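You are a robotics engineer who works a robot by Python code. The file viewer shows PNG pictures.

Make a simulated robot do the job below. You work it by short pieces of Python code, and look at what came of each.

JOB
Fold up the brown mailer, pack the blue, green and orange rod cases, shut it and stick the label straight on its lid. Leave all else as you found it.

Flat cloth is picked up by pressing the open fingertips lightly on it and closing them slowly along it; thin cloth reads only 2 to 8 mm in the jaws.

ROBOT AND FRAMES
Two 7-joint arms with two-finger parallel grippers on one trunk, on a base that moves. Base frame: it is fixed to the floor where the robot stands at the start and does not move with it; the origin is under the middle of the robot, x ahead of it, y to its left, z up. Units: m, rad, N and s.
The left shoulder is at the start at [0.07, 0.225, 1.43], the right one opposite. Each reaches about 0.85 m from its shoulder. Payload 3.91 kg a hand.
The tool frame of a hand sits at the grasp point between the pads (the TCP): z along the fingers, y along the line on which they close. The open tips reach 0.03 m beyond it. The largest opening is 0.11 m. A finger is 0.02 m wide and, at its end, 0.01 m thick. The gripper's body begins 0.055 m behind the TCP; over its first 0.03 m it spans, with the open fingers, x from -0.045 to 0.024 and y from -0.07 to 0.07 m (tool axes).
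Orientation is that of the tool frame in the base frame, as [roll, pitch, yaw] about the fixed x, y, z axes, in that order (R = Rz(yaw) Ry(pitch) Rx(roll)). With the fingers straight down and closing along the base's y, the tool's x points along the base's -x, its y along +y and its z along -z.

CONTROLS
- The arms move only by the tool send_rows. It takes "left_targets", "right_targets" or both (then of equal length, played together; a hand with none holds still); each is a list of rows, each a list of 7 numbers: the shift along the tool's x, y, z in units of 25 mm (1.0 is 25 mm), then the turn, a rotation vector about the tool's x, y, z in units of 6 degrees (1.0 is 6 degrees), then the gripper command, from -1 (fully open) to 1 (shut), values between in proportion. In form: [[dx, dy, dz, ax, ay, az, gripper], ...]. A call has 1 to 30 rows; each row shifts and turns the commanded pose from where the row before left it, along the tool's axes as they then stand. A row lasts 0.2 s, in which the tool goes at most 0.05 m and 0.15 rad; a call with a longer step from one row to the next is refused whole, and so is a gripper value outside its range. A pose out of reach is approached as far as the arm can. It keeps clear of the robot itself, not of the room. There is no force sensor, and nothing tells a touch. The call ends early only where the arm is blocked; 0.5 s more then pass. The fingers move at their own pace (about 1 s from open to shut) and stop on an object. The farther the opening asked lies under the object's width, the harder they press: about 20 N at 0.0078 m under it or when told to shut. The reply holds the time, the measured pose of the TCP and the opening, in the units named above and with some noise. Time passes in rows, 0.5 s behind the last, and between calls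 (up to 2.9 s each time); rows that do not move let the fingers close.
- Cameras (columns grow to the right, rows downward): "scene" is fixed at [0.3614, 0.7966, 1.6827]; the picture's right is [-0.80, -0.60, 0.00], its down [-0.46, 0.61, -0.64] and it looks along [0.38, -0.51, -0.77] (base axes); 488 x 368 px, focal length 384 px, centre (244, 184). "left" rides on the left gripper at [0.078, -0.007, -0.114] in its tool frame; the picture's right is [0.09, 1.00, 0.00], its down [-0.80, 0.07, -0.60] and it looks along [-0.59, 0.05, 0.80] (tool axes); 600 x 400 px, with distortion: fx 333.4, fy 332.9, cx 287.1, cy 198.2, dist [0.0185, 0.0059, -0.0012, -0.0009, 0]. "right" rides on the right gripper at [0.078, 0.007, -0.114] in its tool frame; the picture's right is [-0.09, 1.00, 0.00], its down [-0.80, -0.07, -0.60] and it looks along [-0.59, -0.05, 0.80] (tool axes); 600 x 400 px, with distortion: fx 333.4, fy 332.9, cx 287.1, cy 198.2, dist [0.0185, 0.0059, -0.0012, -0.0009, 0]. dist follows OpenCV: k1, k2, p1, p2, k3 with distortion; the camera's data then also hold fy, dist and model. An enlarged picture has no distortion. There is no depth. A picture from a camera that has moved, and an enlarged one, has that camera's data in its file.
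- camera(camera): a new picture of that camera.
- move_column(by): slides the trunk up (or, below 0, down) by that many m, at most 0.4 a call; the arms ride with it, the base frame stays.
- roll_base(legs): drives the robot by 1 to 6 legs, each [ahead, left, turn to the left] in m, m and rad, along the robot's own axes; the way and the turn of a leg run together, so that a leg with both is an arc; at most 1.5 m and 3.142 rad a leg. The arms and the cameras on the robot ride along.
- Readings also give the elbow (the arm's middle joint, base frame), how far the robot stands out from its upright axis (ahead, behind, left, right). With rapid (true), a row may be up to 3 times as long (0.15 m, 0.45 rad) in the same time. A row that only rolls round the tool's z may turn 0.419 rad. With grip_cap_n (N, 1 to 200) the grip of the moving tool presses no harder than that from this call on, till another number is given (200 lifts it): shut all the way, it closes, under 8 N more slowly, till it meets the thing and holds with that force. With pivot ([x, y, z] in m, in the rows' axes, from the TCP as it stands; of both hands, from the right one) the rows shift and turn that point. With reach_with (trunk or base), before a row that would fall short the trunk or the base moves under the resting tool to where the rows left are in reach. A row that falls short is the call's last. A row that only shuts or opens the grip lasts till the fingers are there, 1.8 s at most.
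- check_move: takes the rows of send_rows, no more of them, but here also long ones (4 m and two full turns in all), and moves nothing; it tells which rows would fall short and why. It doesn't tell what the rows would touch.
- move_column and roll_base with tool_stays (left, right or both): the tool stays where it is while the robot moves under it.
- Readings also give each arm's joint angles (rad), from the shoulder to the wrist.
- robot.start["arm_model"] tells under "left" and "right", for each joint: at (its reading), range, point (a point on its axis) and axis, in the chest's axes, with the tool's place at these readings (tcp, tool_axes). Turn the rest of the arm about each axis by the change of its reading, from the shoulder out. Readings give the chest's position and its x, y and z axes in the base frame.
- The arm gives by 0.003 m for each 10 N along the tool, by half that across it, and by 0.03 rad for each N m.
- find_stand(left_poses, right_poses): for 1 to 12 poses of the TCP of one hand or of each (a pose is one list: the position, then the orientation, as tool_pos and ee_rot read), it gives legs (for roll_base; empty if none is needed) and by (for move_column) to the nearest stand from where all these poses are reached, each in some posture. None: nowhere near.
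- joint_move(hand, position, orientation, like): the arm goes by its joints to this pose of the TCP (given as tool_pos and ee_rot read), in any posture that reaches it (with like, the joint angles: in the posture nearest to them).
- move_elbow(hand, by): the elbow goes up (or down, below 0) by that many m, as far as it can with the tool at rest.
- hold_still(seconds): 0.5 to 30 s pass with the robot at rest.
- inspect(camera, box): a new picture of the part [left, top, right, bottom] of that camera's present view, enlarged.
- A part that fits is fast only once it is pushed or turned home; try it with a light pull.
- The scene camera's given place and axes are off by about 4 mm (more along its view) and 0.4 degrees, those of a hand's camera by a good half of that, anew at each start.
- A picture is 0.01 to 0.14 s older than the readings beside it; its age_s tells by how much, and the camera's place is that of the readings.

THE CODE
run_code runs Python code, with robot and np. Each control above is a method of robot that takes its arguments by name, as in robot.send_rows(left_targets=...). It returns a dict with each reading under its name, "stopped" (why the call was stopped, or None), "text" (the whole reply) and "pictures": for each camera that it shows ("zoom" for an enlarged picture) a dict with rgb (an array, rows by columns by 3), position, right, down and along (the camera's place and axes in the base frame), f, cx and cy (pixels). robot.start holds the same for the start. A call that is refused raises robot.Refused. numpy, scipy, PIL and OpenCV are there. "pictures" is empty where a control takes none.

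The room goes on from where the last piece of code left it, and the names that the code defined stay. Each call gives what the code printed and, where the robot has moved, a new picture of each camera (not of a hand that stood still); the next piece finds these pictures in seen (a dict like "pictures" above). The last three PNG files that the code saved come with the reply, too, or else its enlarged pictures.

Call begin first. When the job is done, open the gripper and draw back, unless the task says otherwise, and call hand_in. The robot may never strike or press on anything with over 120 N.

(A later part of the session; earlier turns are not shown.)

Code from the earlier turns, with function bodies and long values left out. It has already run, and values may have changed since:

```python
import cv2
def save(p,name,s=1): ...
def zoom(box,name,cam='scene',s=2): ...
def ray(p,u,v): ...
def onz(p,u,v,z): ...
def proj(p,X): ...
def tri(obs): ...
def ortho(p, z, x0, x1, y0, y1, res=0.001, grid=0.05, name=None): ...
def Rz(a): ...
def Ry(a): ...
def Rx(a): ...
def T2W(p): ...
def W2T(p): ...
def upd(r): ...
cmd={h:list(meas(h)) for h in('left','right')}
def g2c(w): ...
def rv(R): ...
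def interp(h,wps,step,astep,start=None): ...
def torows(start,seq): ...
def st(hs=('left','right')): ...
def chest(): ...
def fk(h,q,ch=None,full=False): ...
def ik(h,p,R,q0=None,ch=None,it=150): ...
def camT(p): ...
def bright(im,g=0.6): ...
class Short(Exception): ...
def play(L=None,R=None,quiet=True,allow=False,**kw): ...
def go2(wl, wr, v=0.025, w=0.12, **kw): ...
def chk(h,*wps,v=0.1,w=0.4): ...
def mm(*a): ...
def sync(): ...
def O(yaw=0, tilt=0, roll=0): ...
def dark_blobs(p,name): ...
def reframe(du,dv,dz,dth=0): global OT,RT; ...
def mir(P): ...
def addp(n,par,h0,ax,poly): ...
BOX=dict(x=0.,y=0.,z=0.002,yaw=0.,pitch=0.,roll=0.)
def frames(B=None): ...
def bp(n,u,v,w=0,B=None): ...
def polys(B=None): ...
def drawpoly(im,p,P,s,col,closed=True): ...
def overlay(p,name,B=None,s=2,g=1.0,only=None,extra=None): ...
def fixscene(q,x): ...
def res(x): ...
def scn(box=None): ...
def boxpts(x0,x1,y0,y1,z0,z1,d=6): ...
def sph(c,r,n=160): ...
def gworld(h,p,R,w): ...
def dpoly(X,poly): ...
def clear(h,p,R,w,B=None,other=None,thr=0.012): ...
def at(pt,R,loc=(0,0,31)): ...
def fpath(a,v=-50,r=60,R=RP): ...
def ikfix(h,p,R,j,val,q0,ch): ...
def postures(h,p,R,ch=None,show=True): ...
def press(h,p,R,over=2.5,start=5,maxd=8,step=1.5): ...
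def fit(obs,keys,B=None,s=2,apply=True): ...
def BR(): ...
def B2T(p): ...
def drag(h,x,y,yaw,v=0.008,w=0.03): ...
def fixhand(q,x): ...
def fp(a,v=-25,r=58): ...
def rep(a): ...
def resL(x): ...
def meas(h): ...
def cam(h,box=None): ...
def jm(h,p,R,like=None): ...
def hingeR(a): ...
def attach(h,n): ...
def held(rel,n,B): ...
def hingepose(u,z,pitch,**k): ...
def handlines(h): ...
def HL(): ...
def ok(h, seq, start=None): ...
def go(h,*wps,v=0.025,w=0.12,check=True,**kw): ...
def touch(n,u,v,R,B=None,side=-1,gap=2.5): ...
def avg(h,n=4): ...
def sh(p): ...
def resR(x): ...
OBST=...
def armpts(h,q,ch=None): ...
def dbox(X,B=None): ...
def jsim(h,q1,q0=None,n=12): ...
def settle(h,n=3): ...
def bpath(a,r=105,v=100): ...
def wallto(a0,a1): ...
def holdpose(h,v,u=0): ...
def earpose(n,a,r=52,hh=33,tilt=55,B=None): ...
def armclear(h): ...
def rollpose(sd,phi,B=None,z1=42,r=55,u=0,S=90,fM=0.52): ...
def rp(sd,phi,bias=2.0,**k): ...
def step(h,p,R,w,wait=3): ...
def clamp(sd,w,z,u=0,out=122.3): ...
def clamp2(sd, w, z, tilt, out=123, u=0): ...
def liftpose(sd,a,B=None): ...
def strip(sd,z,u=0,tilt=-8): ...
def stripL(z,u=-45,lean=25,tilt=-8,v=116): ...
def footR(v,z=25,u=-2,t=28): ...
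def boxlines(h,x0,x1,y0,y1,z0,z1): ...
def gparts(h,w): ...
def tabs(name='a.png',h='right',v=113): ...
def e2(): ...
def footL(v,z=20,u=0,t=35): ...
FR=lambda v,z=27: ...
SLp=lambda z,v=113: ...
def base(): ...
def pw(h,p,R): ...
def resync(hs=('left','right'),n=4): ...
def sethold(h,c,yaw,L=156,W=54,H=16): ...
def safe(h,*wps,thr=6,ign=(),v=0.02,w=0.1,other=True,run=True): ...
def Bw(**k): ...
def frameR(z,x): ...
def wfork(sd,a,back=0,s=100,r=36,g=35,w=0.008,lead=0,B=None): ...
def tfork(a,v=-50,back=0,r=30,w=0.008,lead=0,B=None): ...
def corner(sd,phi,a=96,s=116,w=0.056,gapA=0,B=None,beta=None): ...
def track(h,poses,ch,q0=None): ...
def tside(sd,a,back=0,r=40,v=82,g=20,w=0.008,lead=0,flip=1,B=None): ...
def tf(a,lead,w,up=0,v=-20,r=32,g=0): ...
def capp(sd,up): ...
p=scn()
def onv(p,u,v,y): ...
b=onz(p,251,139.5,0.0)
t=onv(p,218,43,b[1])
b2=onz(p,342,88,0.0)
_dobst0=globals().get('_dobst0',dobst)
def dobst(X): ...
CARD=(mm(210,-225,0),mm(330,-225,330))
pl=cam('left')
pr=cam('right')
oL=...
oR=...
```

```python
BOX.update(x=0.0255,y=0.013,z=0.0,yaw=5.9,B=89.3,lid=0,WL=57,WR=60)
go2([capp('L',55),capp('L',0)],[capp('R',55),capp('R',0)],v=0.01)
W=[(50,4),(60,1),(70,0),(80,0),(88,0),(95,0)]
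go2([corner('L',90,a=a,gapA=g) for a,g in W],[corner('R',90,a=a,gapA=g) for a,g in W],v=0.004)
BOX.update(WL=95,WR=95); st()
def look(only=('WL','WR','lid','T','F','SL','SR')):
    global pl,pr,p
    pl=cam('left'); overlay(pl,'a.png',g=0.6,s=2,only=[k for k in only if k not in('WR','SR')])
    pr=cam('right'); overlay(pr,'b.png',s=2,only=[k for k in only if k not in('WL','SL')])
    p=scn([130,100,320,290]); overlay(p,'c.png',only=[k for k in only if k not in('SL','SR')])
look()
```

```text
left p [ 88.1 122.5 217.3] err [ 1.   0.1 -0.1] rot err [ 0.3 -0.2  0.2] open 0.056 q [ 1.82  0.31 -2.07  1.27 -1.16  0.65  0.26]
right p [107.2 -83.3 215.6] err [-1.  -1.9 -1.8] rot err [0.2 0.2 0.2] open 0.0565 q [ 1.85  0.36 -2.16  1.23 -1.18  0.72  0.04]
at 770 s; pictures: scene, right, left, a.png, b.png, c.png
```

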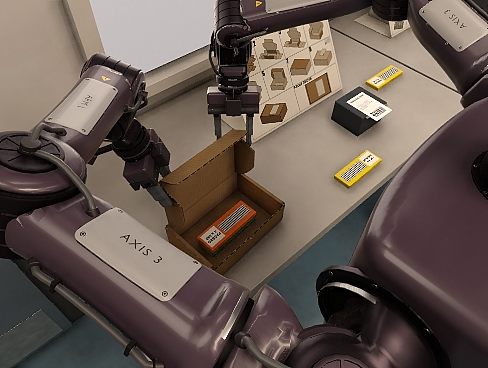

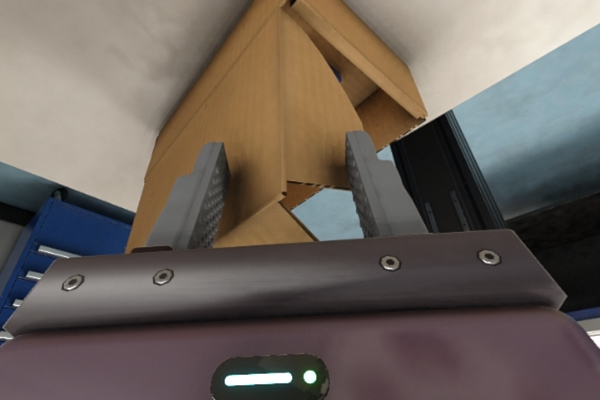

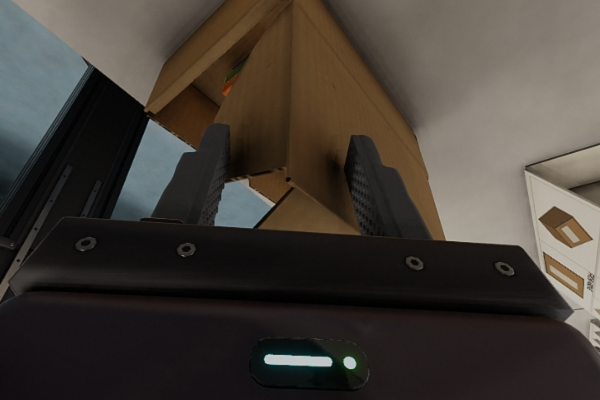

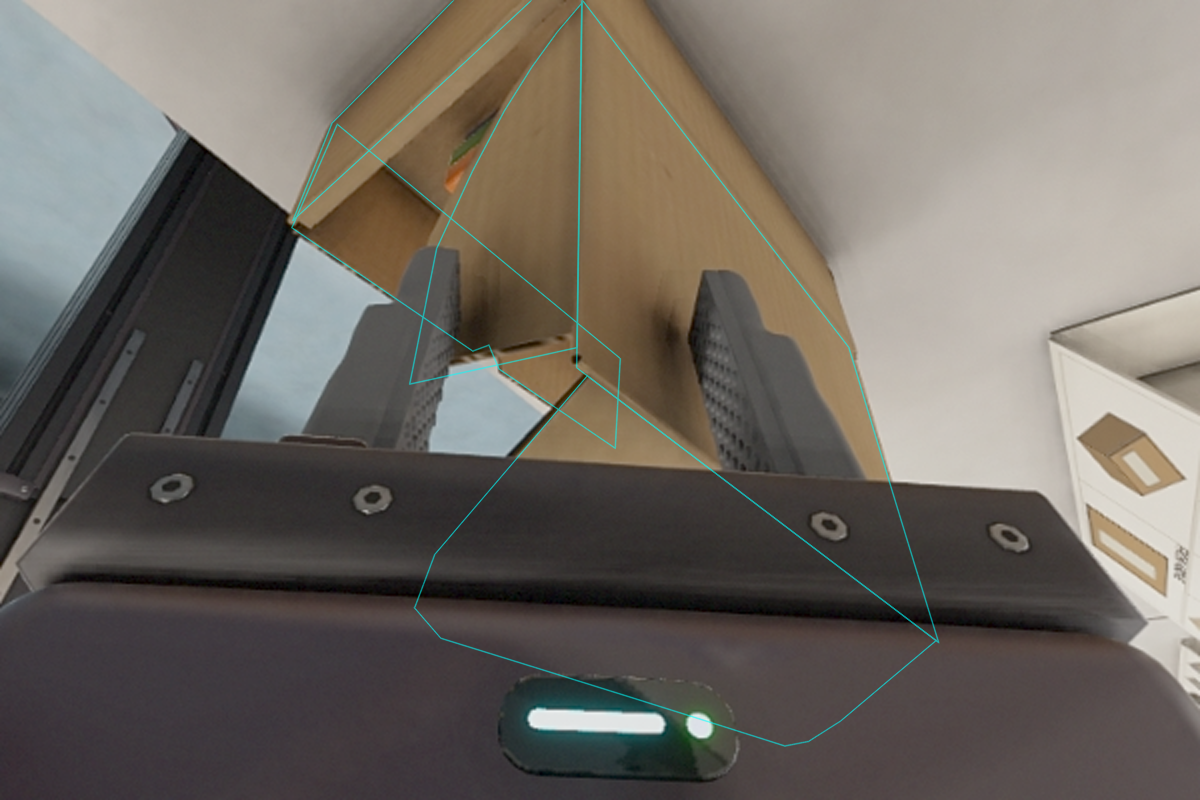

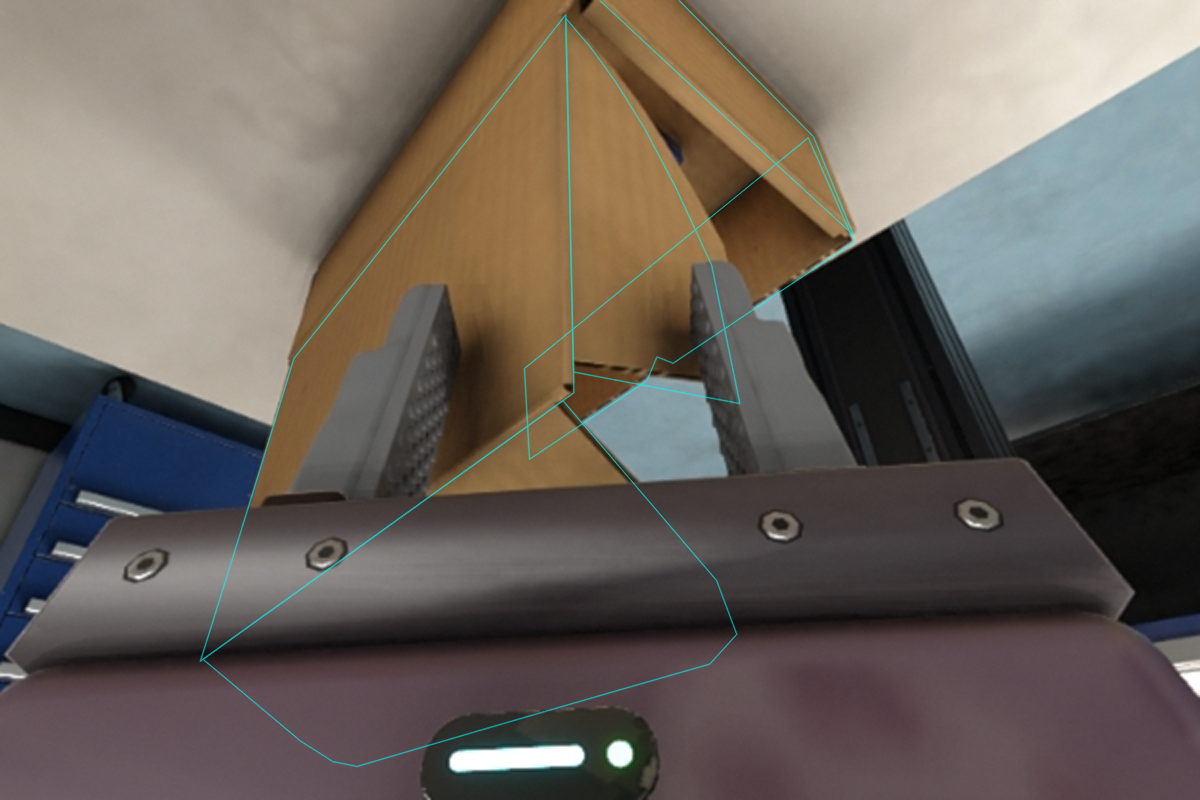

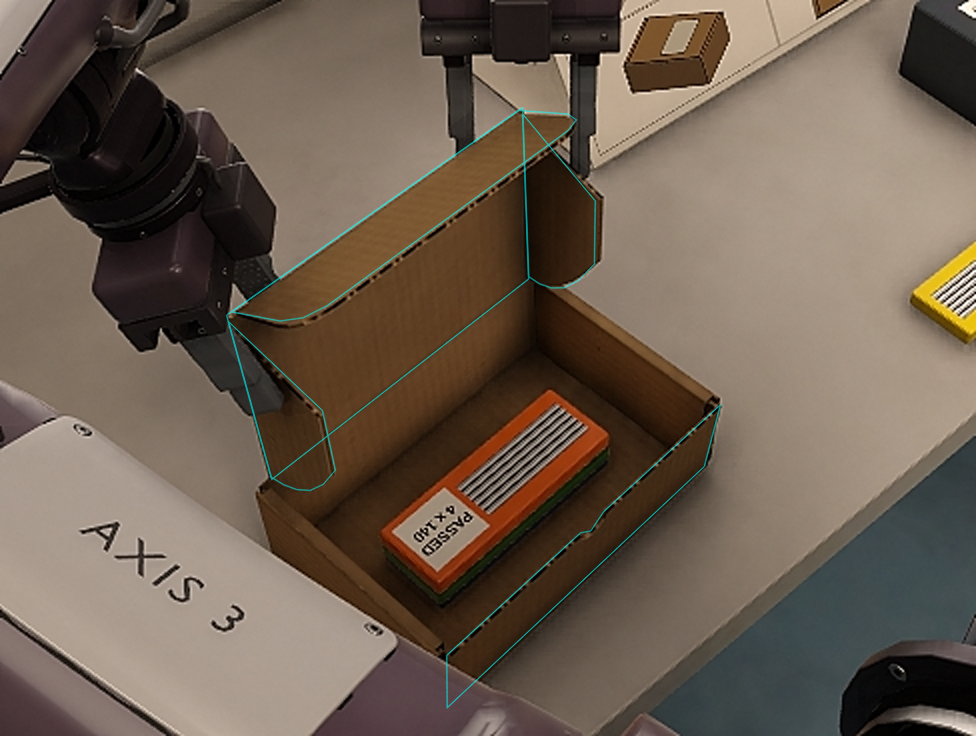

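```python
AL,AR=98,102
def lidto(phis,v=0.006):
    go2([corner('L',f,a=AL) for f in phis],[corner('R',f,a=AR) for f in phis],v=v,w=0.05)
    BOX.update(lid=180-BOX['B']-phis[-1])
lidto([90,85,80,75,70,65]); st(); look()
```

```text
left p [ 36.6 119.8 198.1] err [ 2.1 -0.   0.1] rot err [ 0.3 -0.3  0.3] open 0.0562 q [ 1.76  0.68 -1.97  1.77 -0.89  0.27  0.3 ]
right p [ 56.5 -88.7 196.9] err [ 0.6 -1.7 -1.1] rot err [ 0.2 -0.  -0.1] open 0.0561 q [ 1.8   0.78 -2.04  1.72 -0.91  0.38  0.09]
at 773 s; pictures: scene, right, left, a.png, b.png, c.png
```

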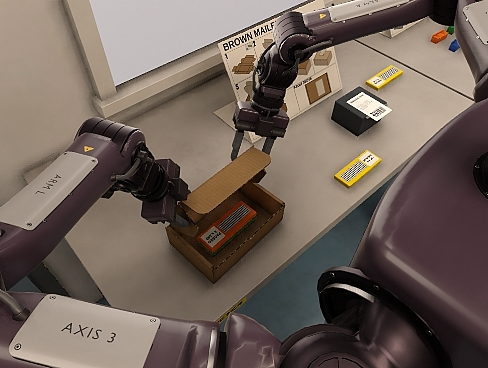

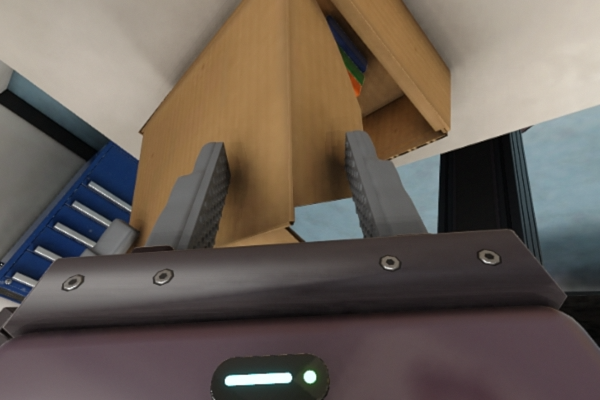

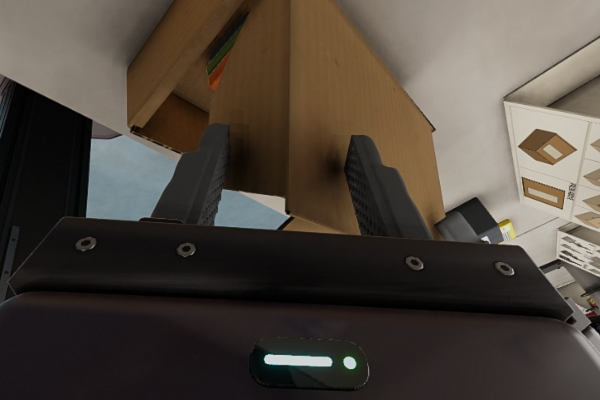

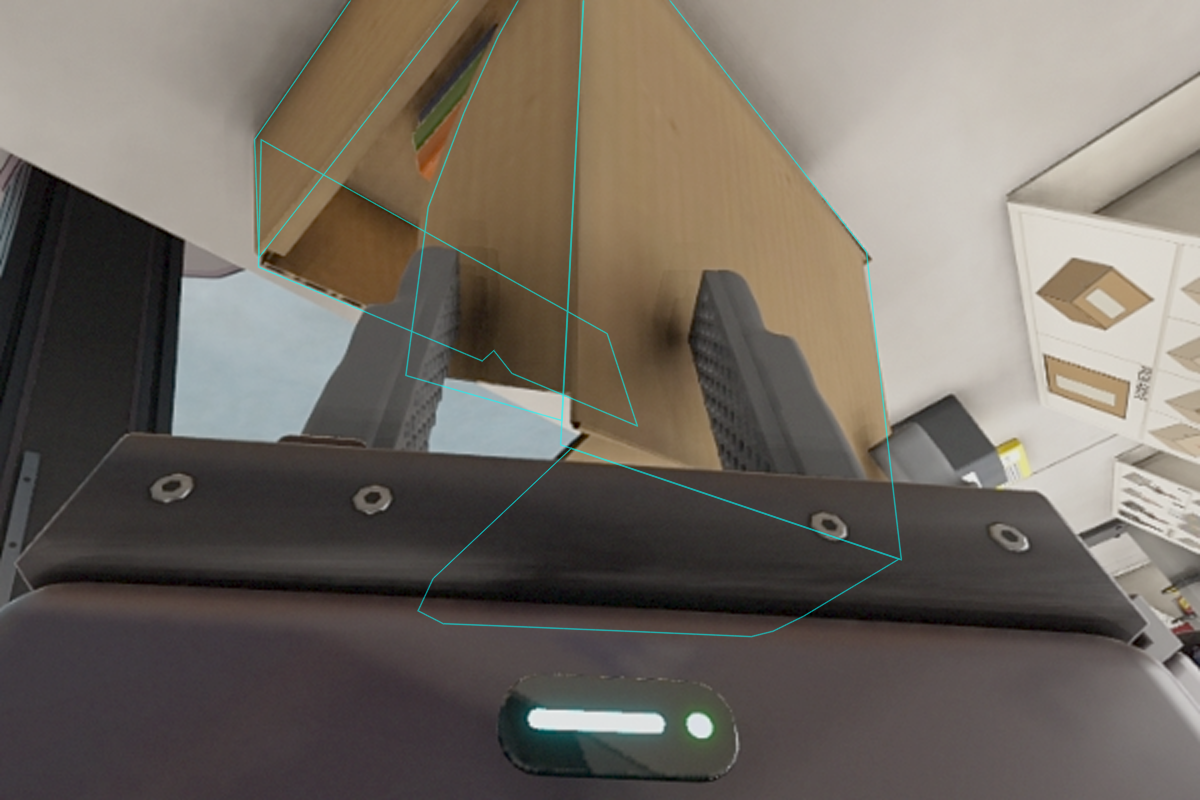

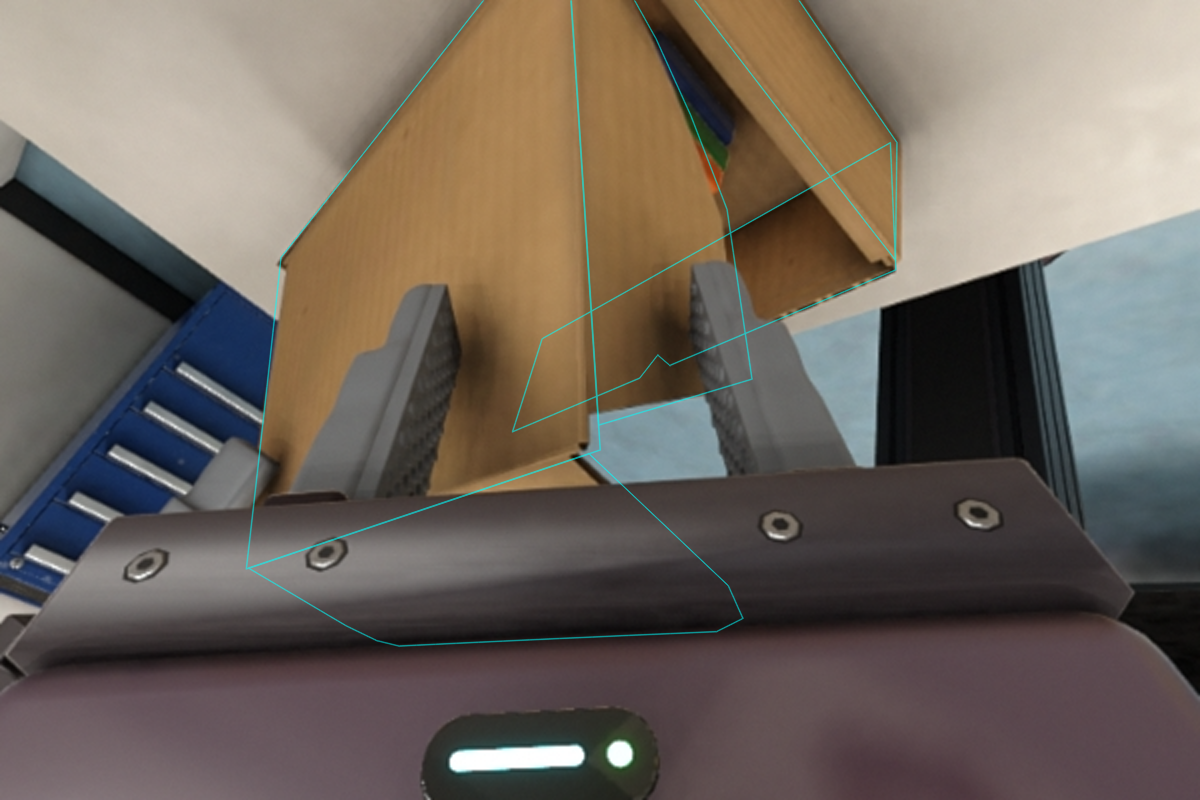

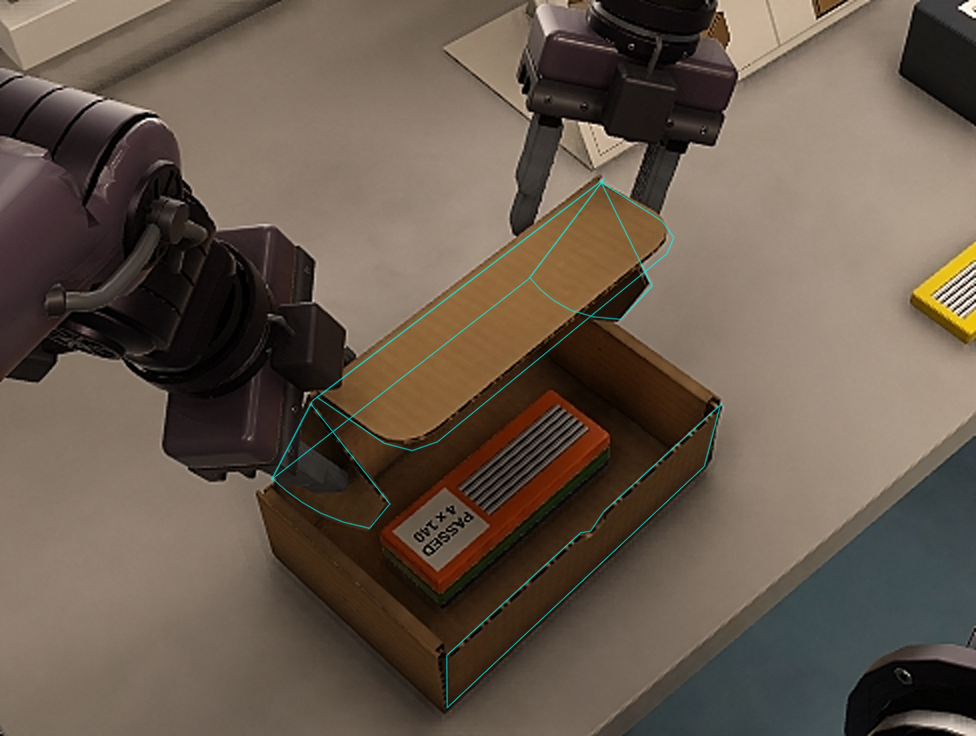

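```python
lidto([60,55,50,45]); st(); look()
```

```text
left p [  4.2 119.6 167.4] err [ 1.8  0.4 -0.8] rot err [ 0.2 -0.1 -0. ] open 0.0562 q [ 1.66  0.86 -2.01  1.96 -0.66  0.07  0.09]
right p [ 23.5 -93.8 167.2] err [-0.9 -0.9 -1. ] rot err [-0.2 -0.  -0. ] open 0.0561 q [ 1.71  0.98 -2.07  1.91 -0.69  0.23 -0.12]
at 775 s; pictures: scene, right, left, a.png, b.png, c.png
```

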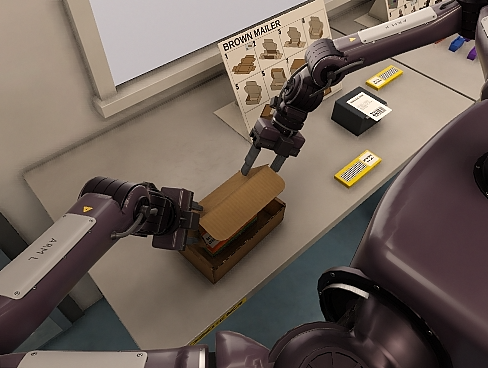

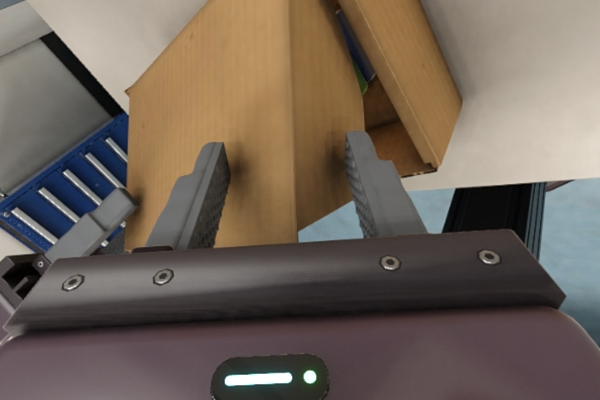

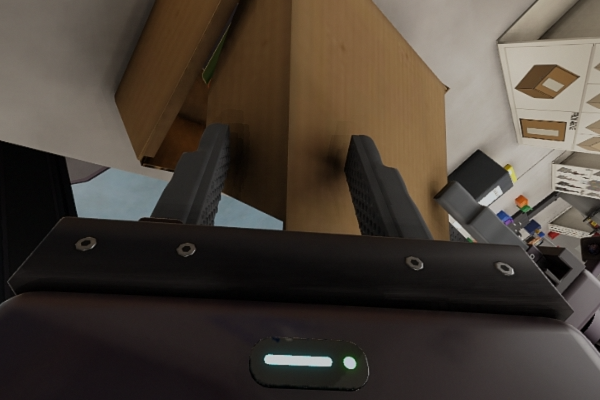

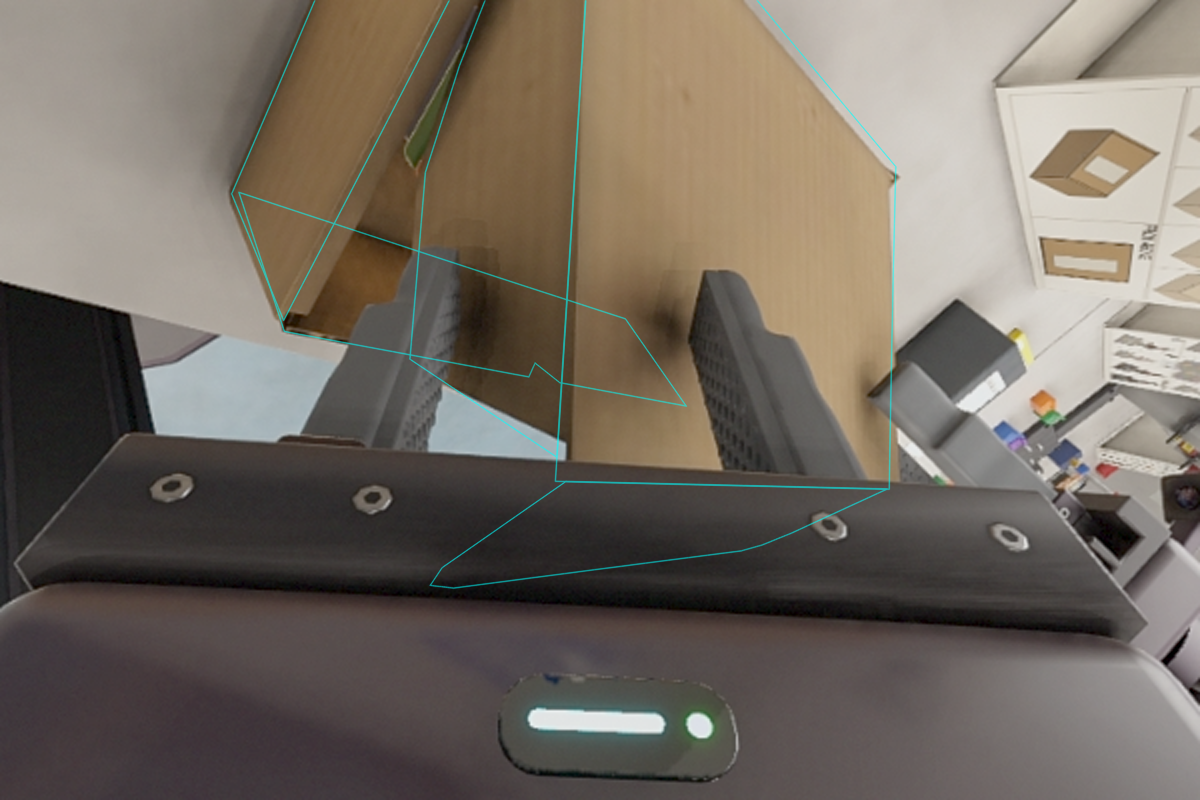

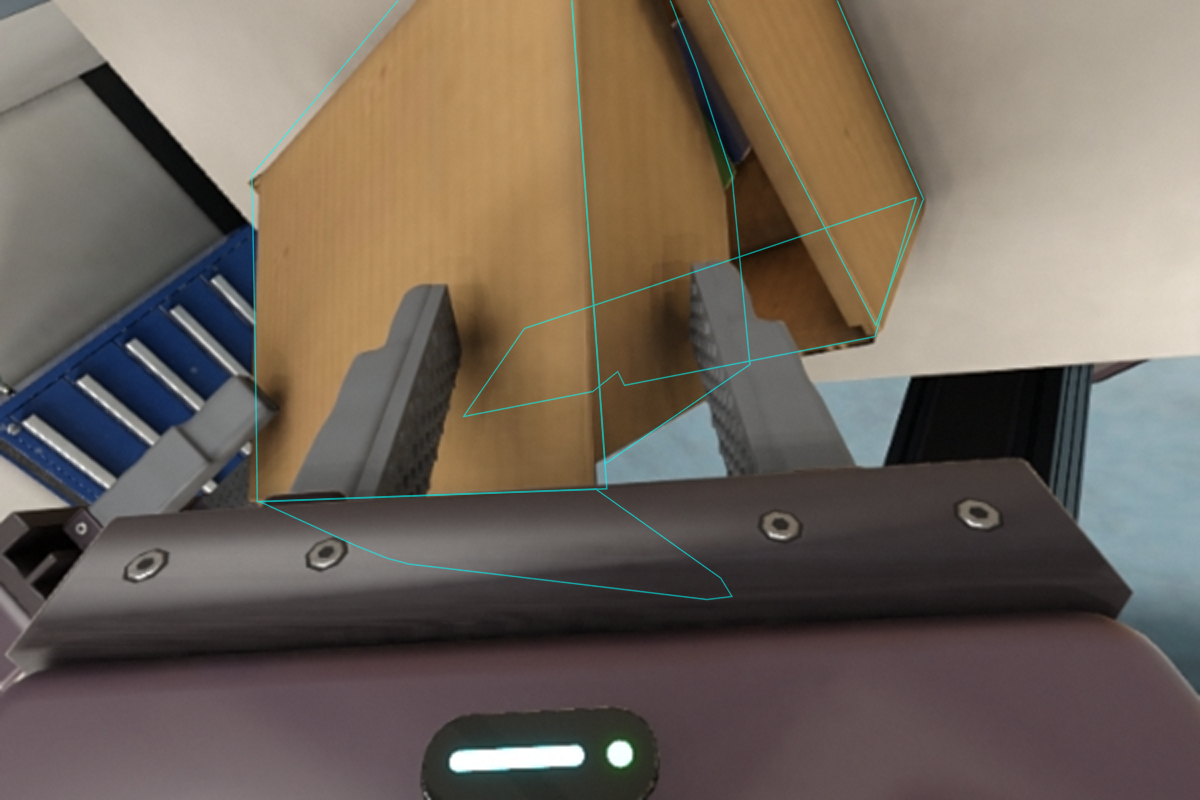

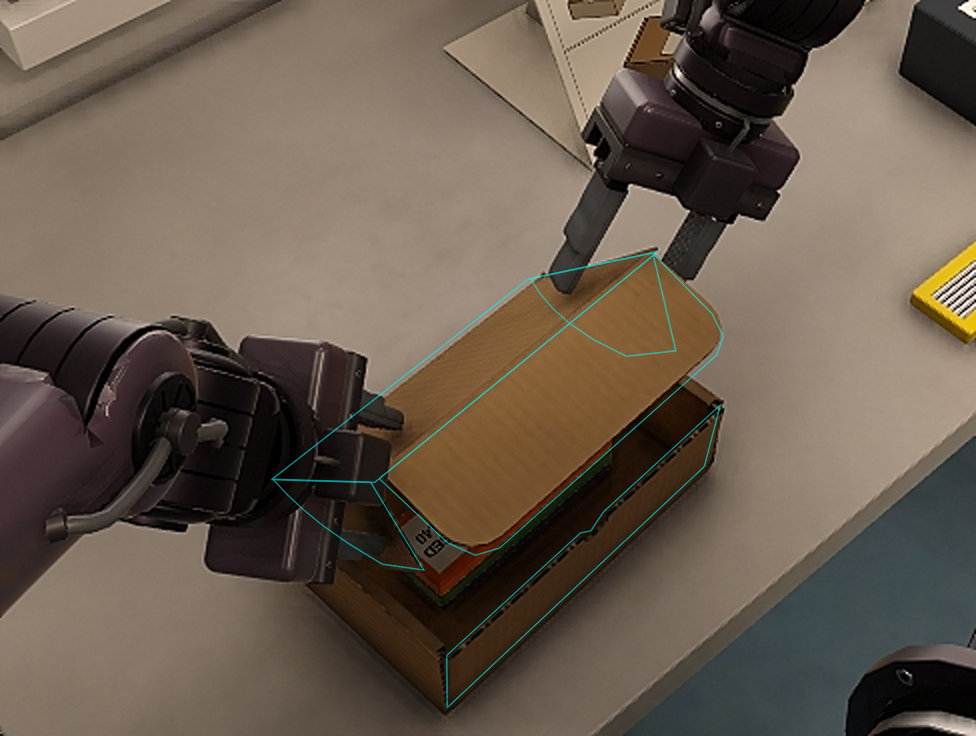

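```python
AL,AR=96,99
lidto([41,37,33,29]); st(); look()
```

```text
left p [-14.6 120.3 139.2] err [-0.3  0.1  0.9] rot err [ 0.2 -0.2  0. ] open 0.0564 q [ 1.57  0.94 -2.09  2.   -0.44 -0.01 -0.19]
right p [   7.4 -100.2  137.4] err [-0.9 -2.1 -0.9] rot err [ 0.1 -0.  -0.1] open 0.0559 q [ 1.6   1.07 -2.11  1.93 -0.5   0.19 -0.38]
at 777 s; pictures: scene, right, left, a.png, b.png, c.png
```

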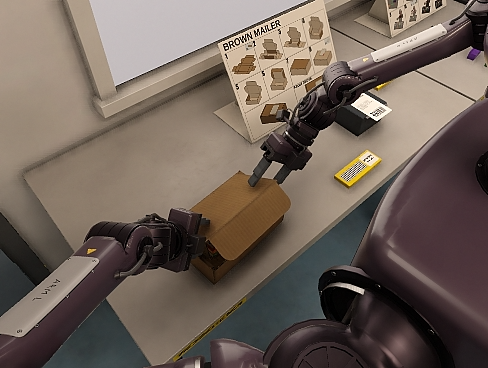

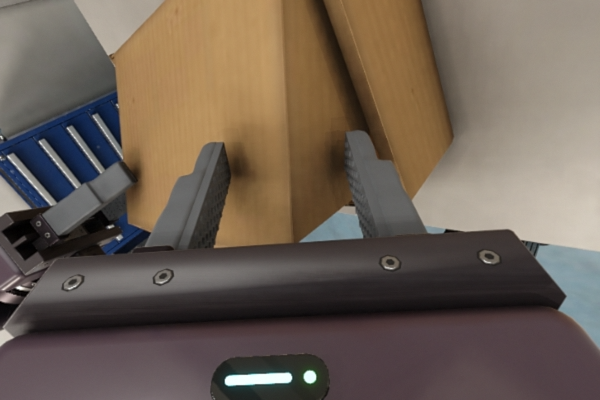

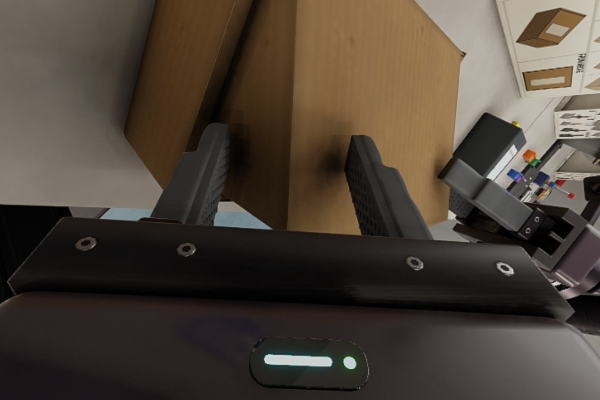

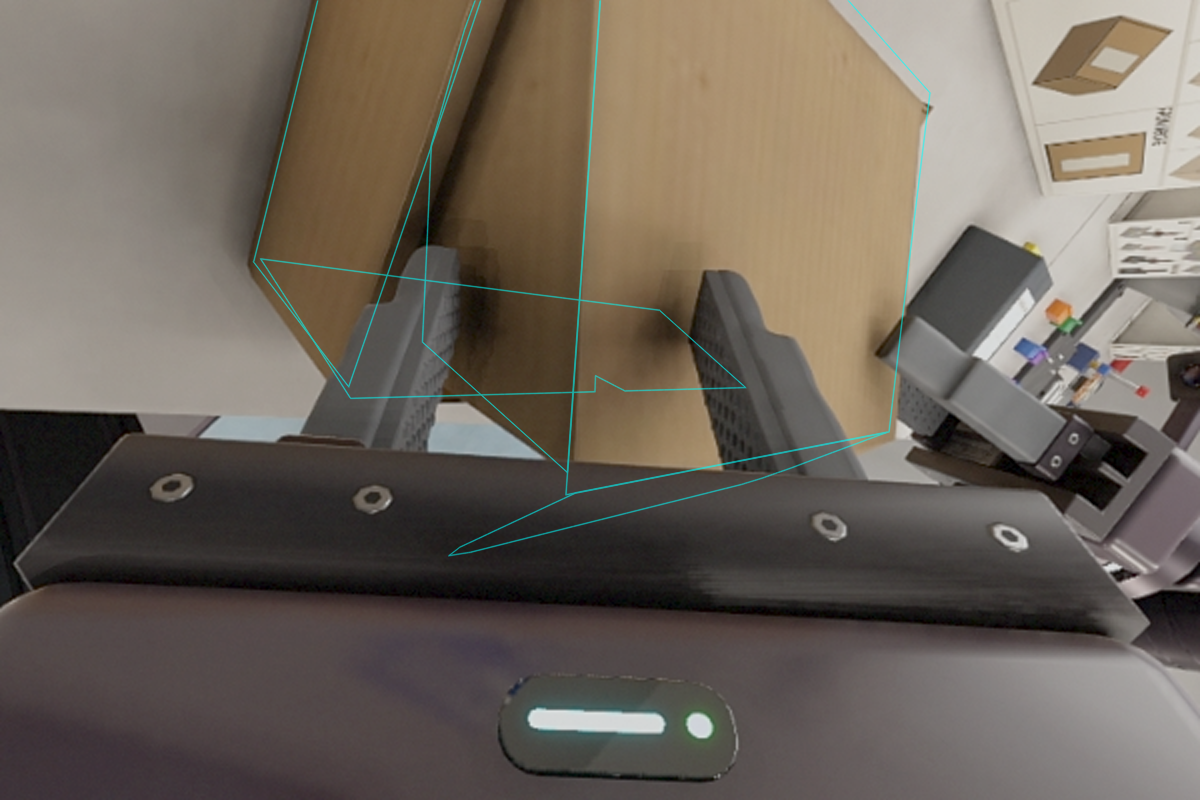

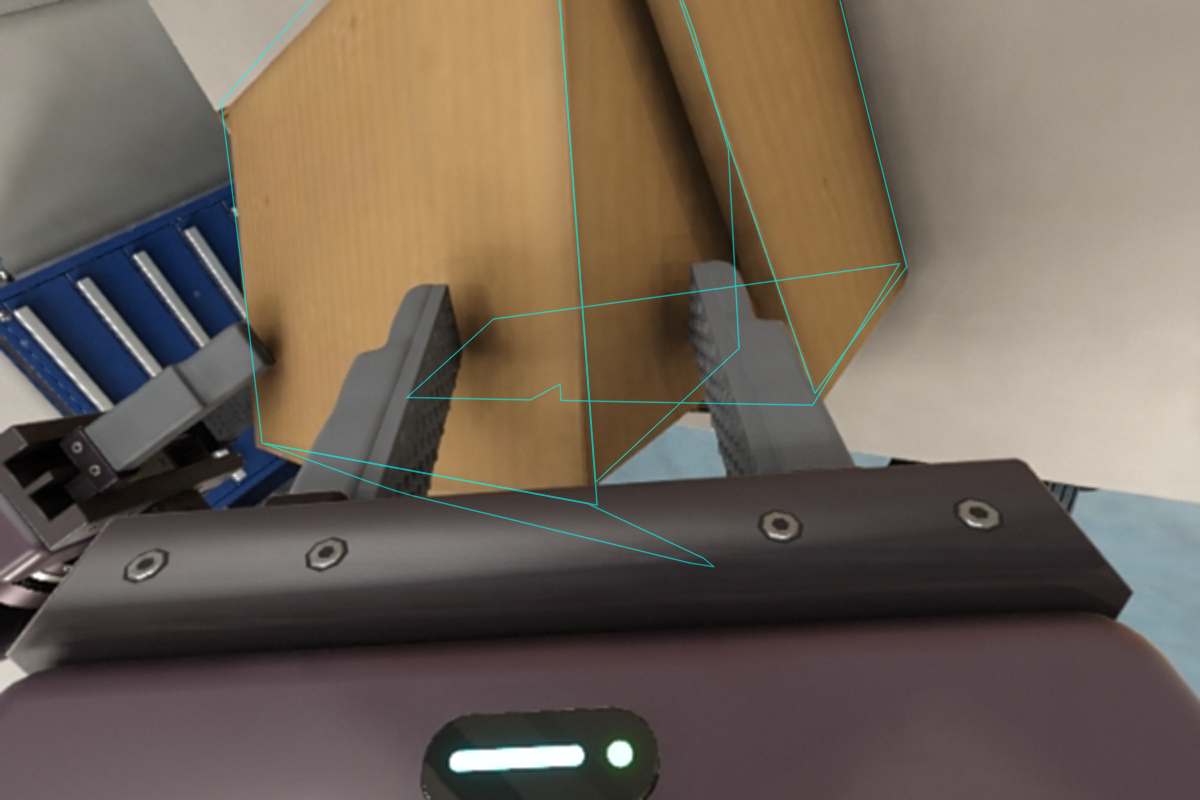

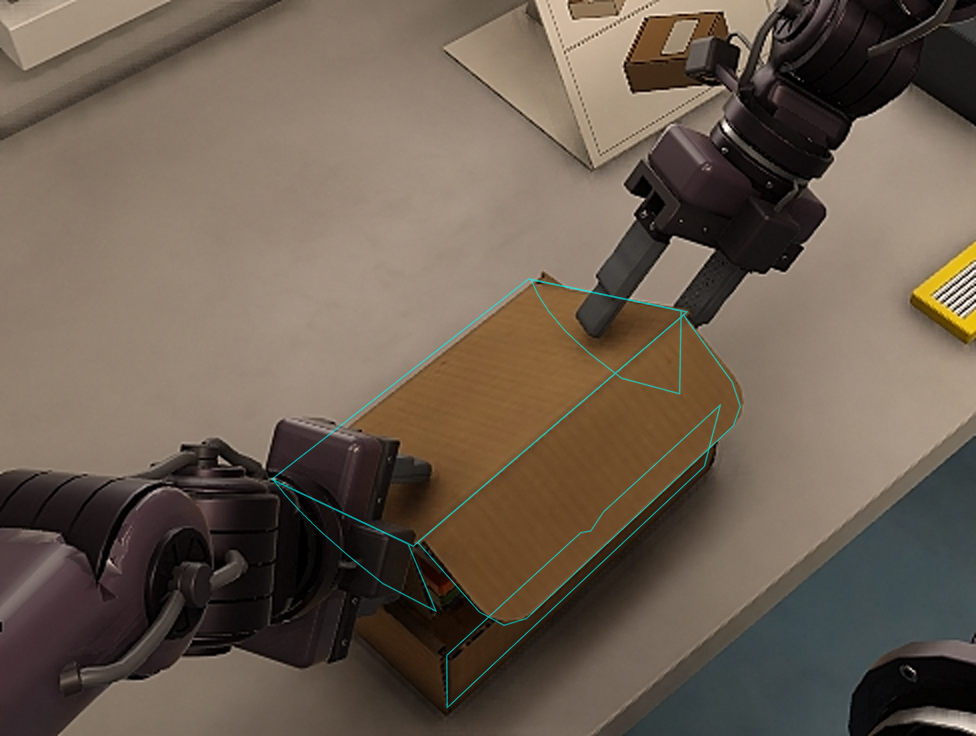

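```python
go2([corner('L',29,a=a) for a in(90,82)]+[corner('L',34,a=78)],[corner('R',29,a=a) for a in(92,82)]+[corner('R',34,a=78)],v=0.003,w=0.04)
upd(robot.hold_still(seconds=1.5))
BOX.update(WL=89,WR=89,B=90.5,x=0.0245); BOX.update(lid=180-BOX['B']-29)
look()
```

```text
at 781 s; pictures: scene, right, left, a.png, b.png, c.png
```

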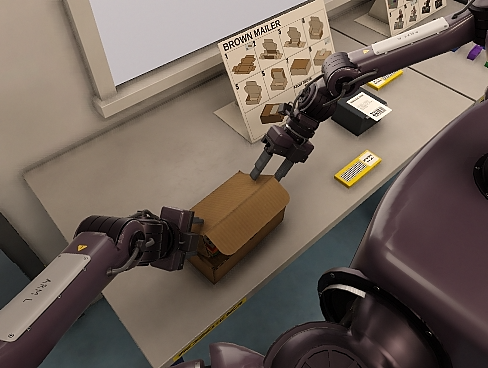

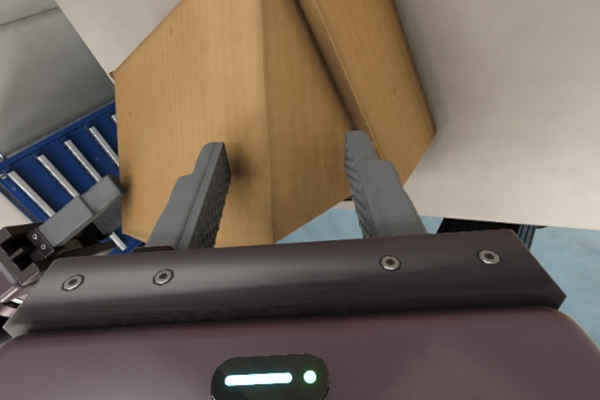

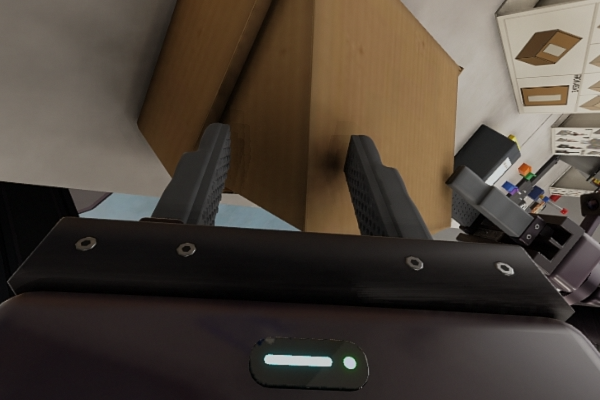

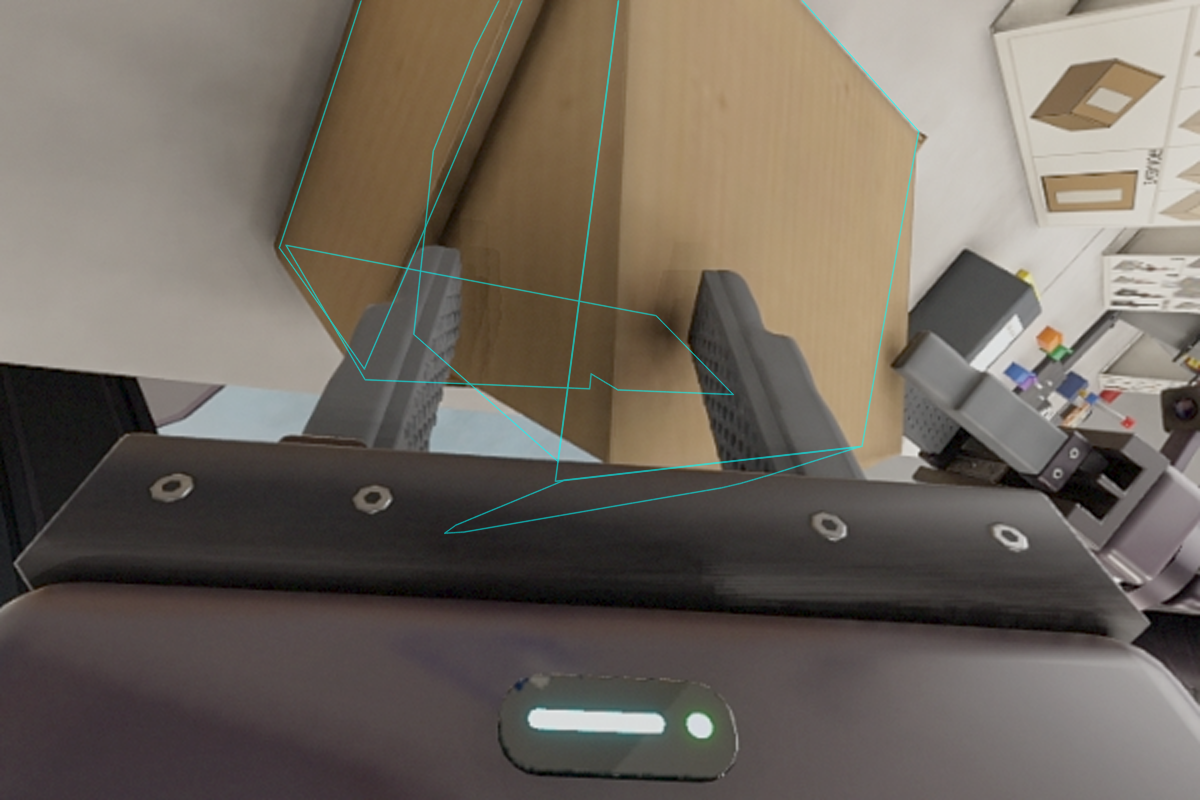

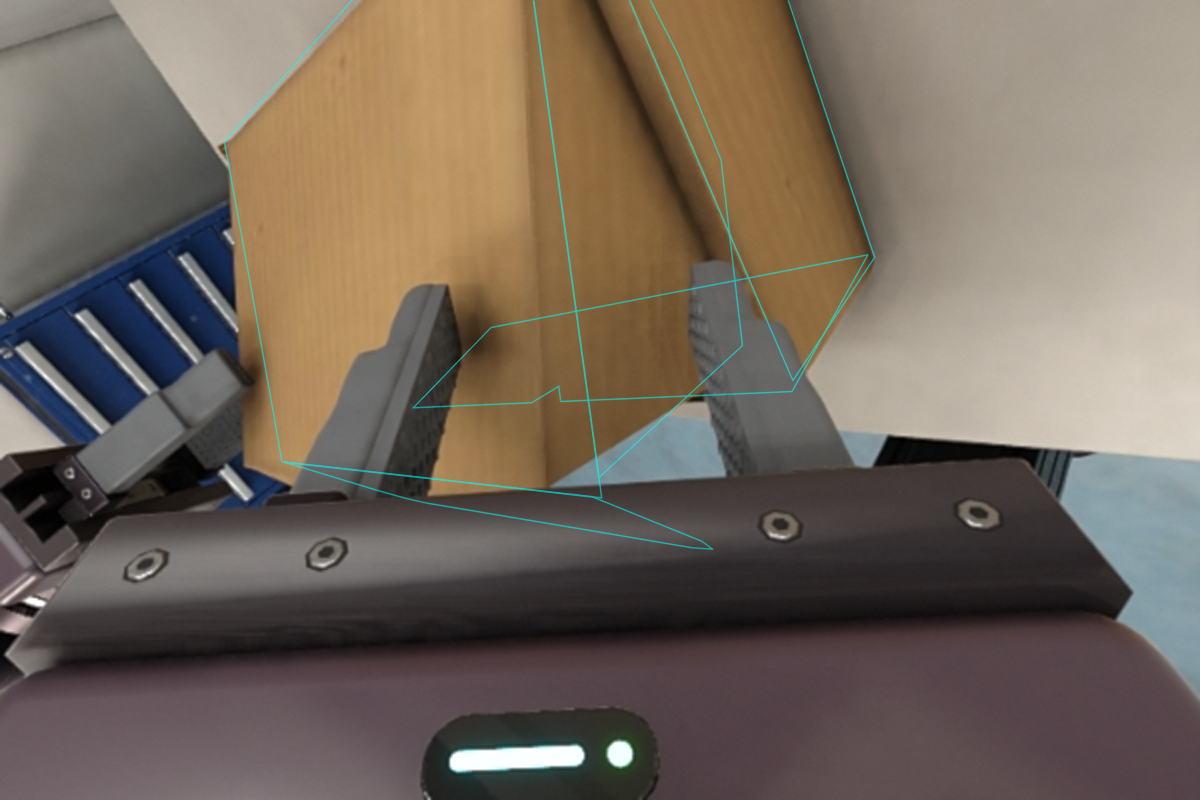

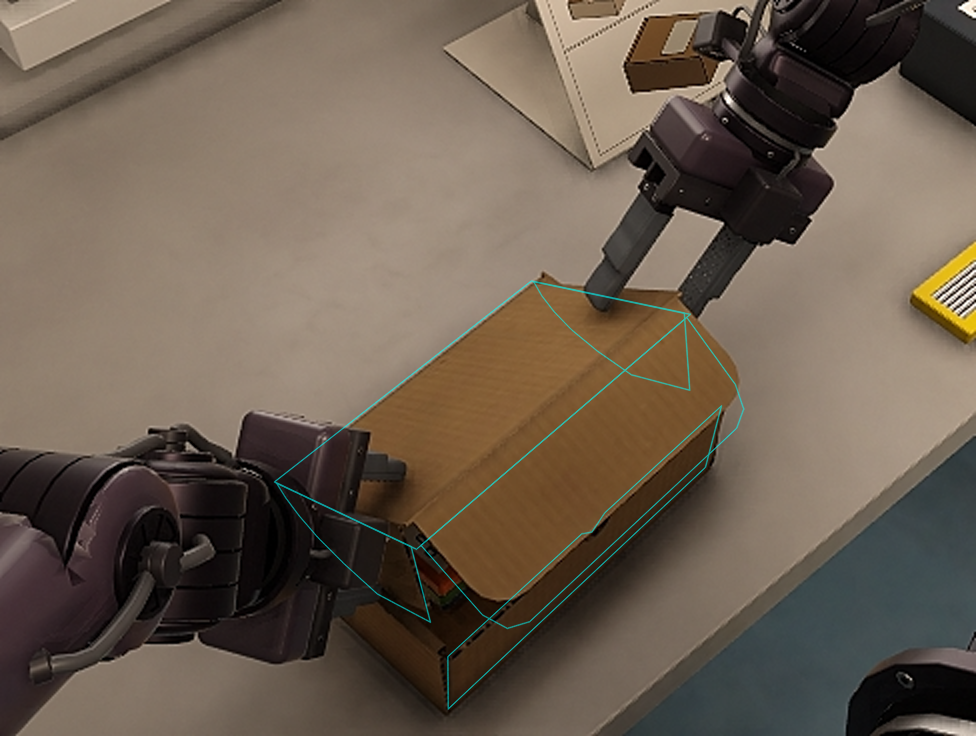

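```python
BOX.update(lid=180-BOX['B']-34.3,z=0.001)
def tcorner(phi,T,w=0.066,r=43,v=0,g=15,gapA=0,gapB=0,dt=0):
    B=Bw(lid=180-BOX['B']-phi,T=T); F=frames(B); Rl,tl=F['lid']; Rt,tt=F['T']
    nl=Rl[:,2]; nt=Rt[:,2]; z=(nl+nt)/np.linalg.norm(nl+nt); V=Rl[:,1]; gg=np.radians(g)
    z=cv2.Rodrigues(V*np.radians(dt))[0]@z
    R=frameR(z*np.cos(gg)+V*np.sin(gg),-V); G=gparts('right',w); fs=[G[k][G[k][:,2]>0.002]@R.T for k in('f+','f-')]
    if fs[0].mean(0)@Rl[:,0]>fs[1].mean(0)@Rl[:,0]: fs=fs[::-1]
    A,Bf=fs; h0=Rl@mm(303,v,0)+tl; iA=np.argmax(A@nl); iB=np.argmax(Bf@nt)
    p=np.linalg.solve(np.array([nl,nt,V]),np.array([nl@h0-(1.4+gapA)/1000-A[iA]@nl,nt@h0-(1.4+gapB)/1000-Bf[iB]@nt,V@h0-Bf[iB]@V]))
    tcorner.info=(round(float((h0-p-A[iA])@Rl[:,0])*1000),round(float((p+Bf[iB]-h0)@Rt[:,0])*1000))
    return p,R,w
for phi,T,w,dt in((34,55,0.085,0),(32,60,0.08,0),(32,80,0.072,0),(32,105,0.062,0),(26,105,0.062,0),(22,104,0.062,0),(22,104,0.062,-5),(22,104,0.062,5)):
    x=tcorner(phi,T,w,dt=dt); print(phi,T,dt,np.round(x[0]*1000),tcorner.info,clear('right',*x,Bw(lid=180-BOX['B']-phi,T=T),other=(*cmd['left'],0.056)))
def back(gap=0,z=22,v=8,lean=12,out=10,w=0.07):
    R=BR()@Rx(np.radians(-out))@O(180,lean,0)@Rz(np.pi)@Rz(np.pi)
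    R=BR()@Rx(np.radians(-out))@O(0,-lean,180)
    return at(B2T(mm(78+gap,v,z)),R,(-10,0,31)),R,w
x=back(); print(np.round(x[0]*1000),np.round(x[1],2),clear('left',*x,other=tcorner(32,60,0.08)))
cp,cR=chest()
for dz in(0,-60,-100):
    q,e,P=ik('left',x[0],x[1],ch=(cp+mm(0,0,dz),cR)); print(dz,round(e*1000),np.round(q,2))
    print(track('right',[tcorner(32,60,0.08),tcorner(32,80,0.072),tcorner(32,105,0.062),tcorner(22,104,0.062)],(cp+mm(0,0,dz),cR)))
```

```text
34 55 0 [-24.  10. 173.] (47, 47) {'f/T': 1.4, 'f/lid': 1.4}
32 60 0 [-28.   9. 167.] (45, 45) {'f/T': 1.4, 'f/lid': 1.4}
32 80 0 [-29.   9. 160.] (46, 46) {'f/T': 1.4, 'f/lid': 1.4}
32 105 0 [-26.   9. 151.] (49, 49) {'f/T': 1.4, 'f/lid': 1.4}
26 105 0 [-33.   9. 137.] (49, 49) {'f/T': 1.4, 'f/lid': 1.4}
22 104 0 [-38.   8. 129.] (49, 49) {'f/F': 7.3, 'f/T': 1.4, 'f/lid': 1.4}
22 104 -5 [-42.   8. 126.] (45, 52) {'f/F': 3.3, 'f/T': 1.4, 'f/lid': 1.4}
22 104 5 [-33.   9. 131.] (52, 45) {'f/F': 11.6, 'f/T': 1.4, 'f/lid': 1.4}
[117.  36.  50.] [[ 0.98  0.1  -0.19]
 [ 0.06 -0.98 -0.19]
 [-0.2   0.17 -0.96]] {'f/B': 1.6, 'f/lid': 11.7, 'f/table': 10.1}
0 1 [ 1.39 -0.25 -2.42  0.48 -0.89  0.85 -0.51]
(np.float64(0.0), array([1.37, 0.94, 0.75, 0.4 , 0.36, 1.11, 1.73]))
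-60 0 [ 1.52 -0.17 -2.19  0.61 -1.12  0.72 -0.64]
(np.float64(0.0), array([1.18, 0.95, 0.73, 0.3 , 0.35, 1.31, 1.63]))
-100 0 [ 1.61 -0.12 -2.15  0.72 -1.16  0.72 -0.62]
(np.float64(0.1), array([1.06, 0.95, 0.72, 0.24, 0.34, 1.45, 1.57]))
at 781 s; pictures: none, as the robot has not moved
```

```python
x=cmd['right']; go('right',(x[0]-x[1][:,2]*0.03+mm(0,-10,15),x[1]),v=0.008)
x1=tcorner(34,52,0.09,v=5,gapA=6,gapB=6)
safe('right',(mm(-10,-110,225),O(135,15,0),0.09),(x1[0]+mm(0,-30,45),x1[1]),(x1[0]+mm(0,0,25),x1[1]))
r=upd(robot.move_column(by=-0.06,tool_stays='both')); print(r['stopped']); st()
look()
```

```text
right clear {}
None
left p [-10.6 132.6 148.1] err [0.7 0.2 0. ] rot err [-0.2 -0.2  0.1] open 0.0559 q [ 1.75  1.02 -2.04  2.1  -0.62  0.08 -0.02]
right p [-22.6  13.2 203. ] err [ 0.5 -1.5 -1.3] rot err [-0.  -0.1 -0. ] open 0.0898 q [ 1.83  0.51 -1.79  1.84 -1.2   0.39  1.36]
at 789 s; pictures: scene, right, a.png, b.png, c.png
```

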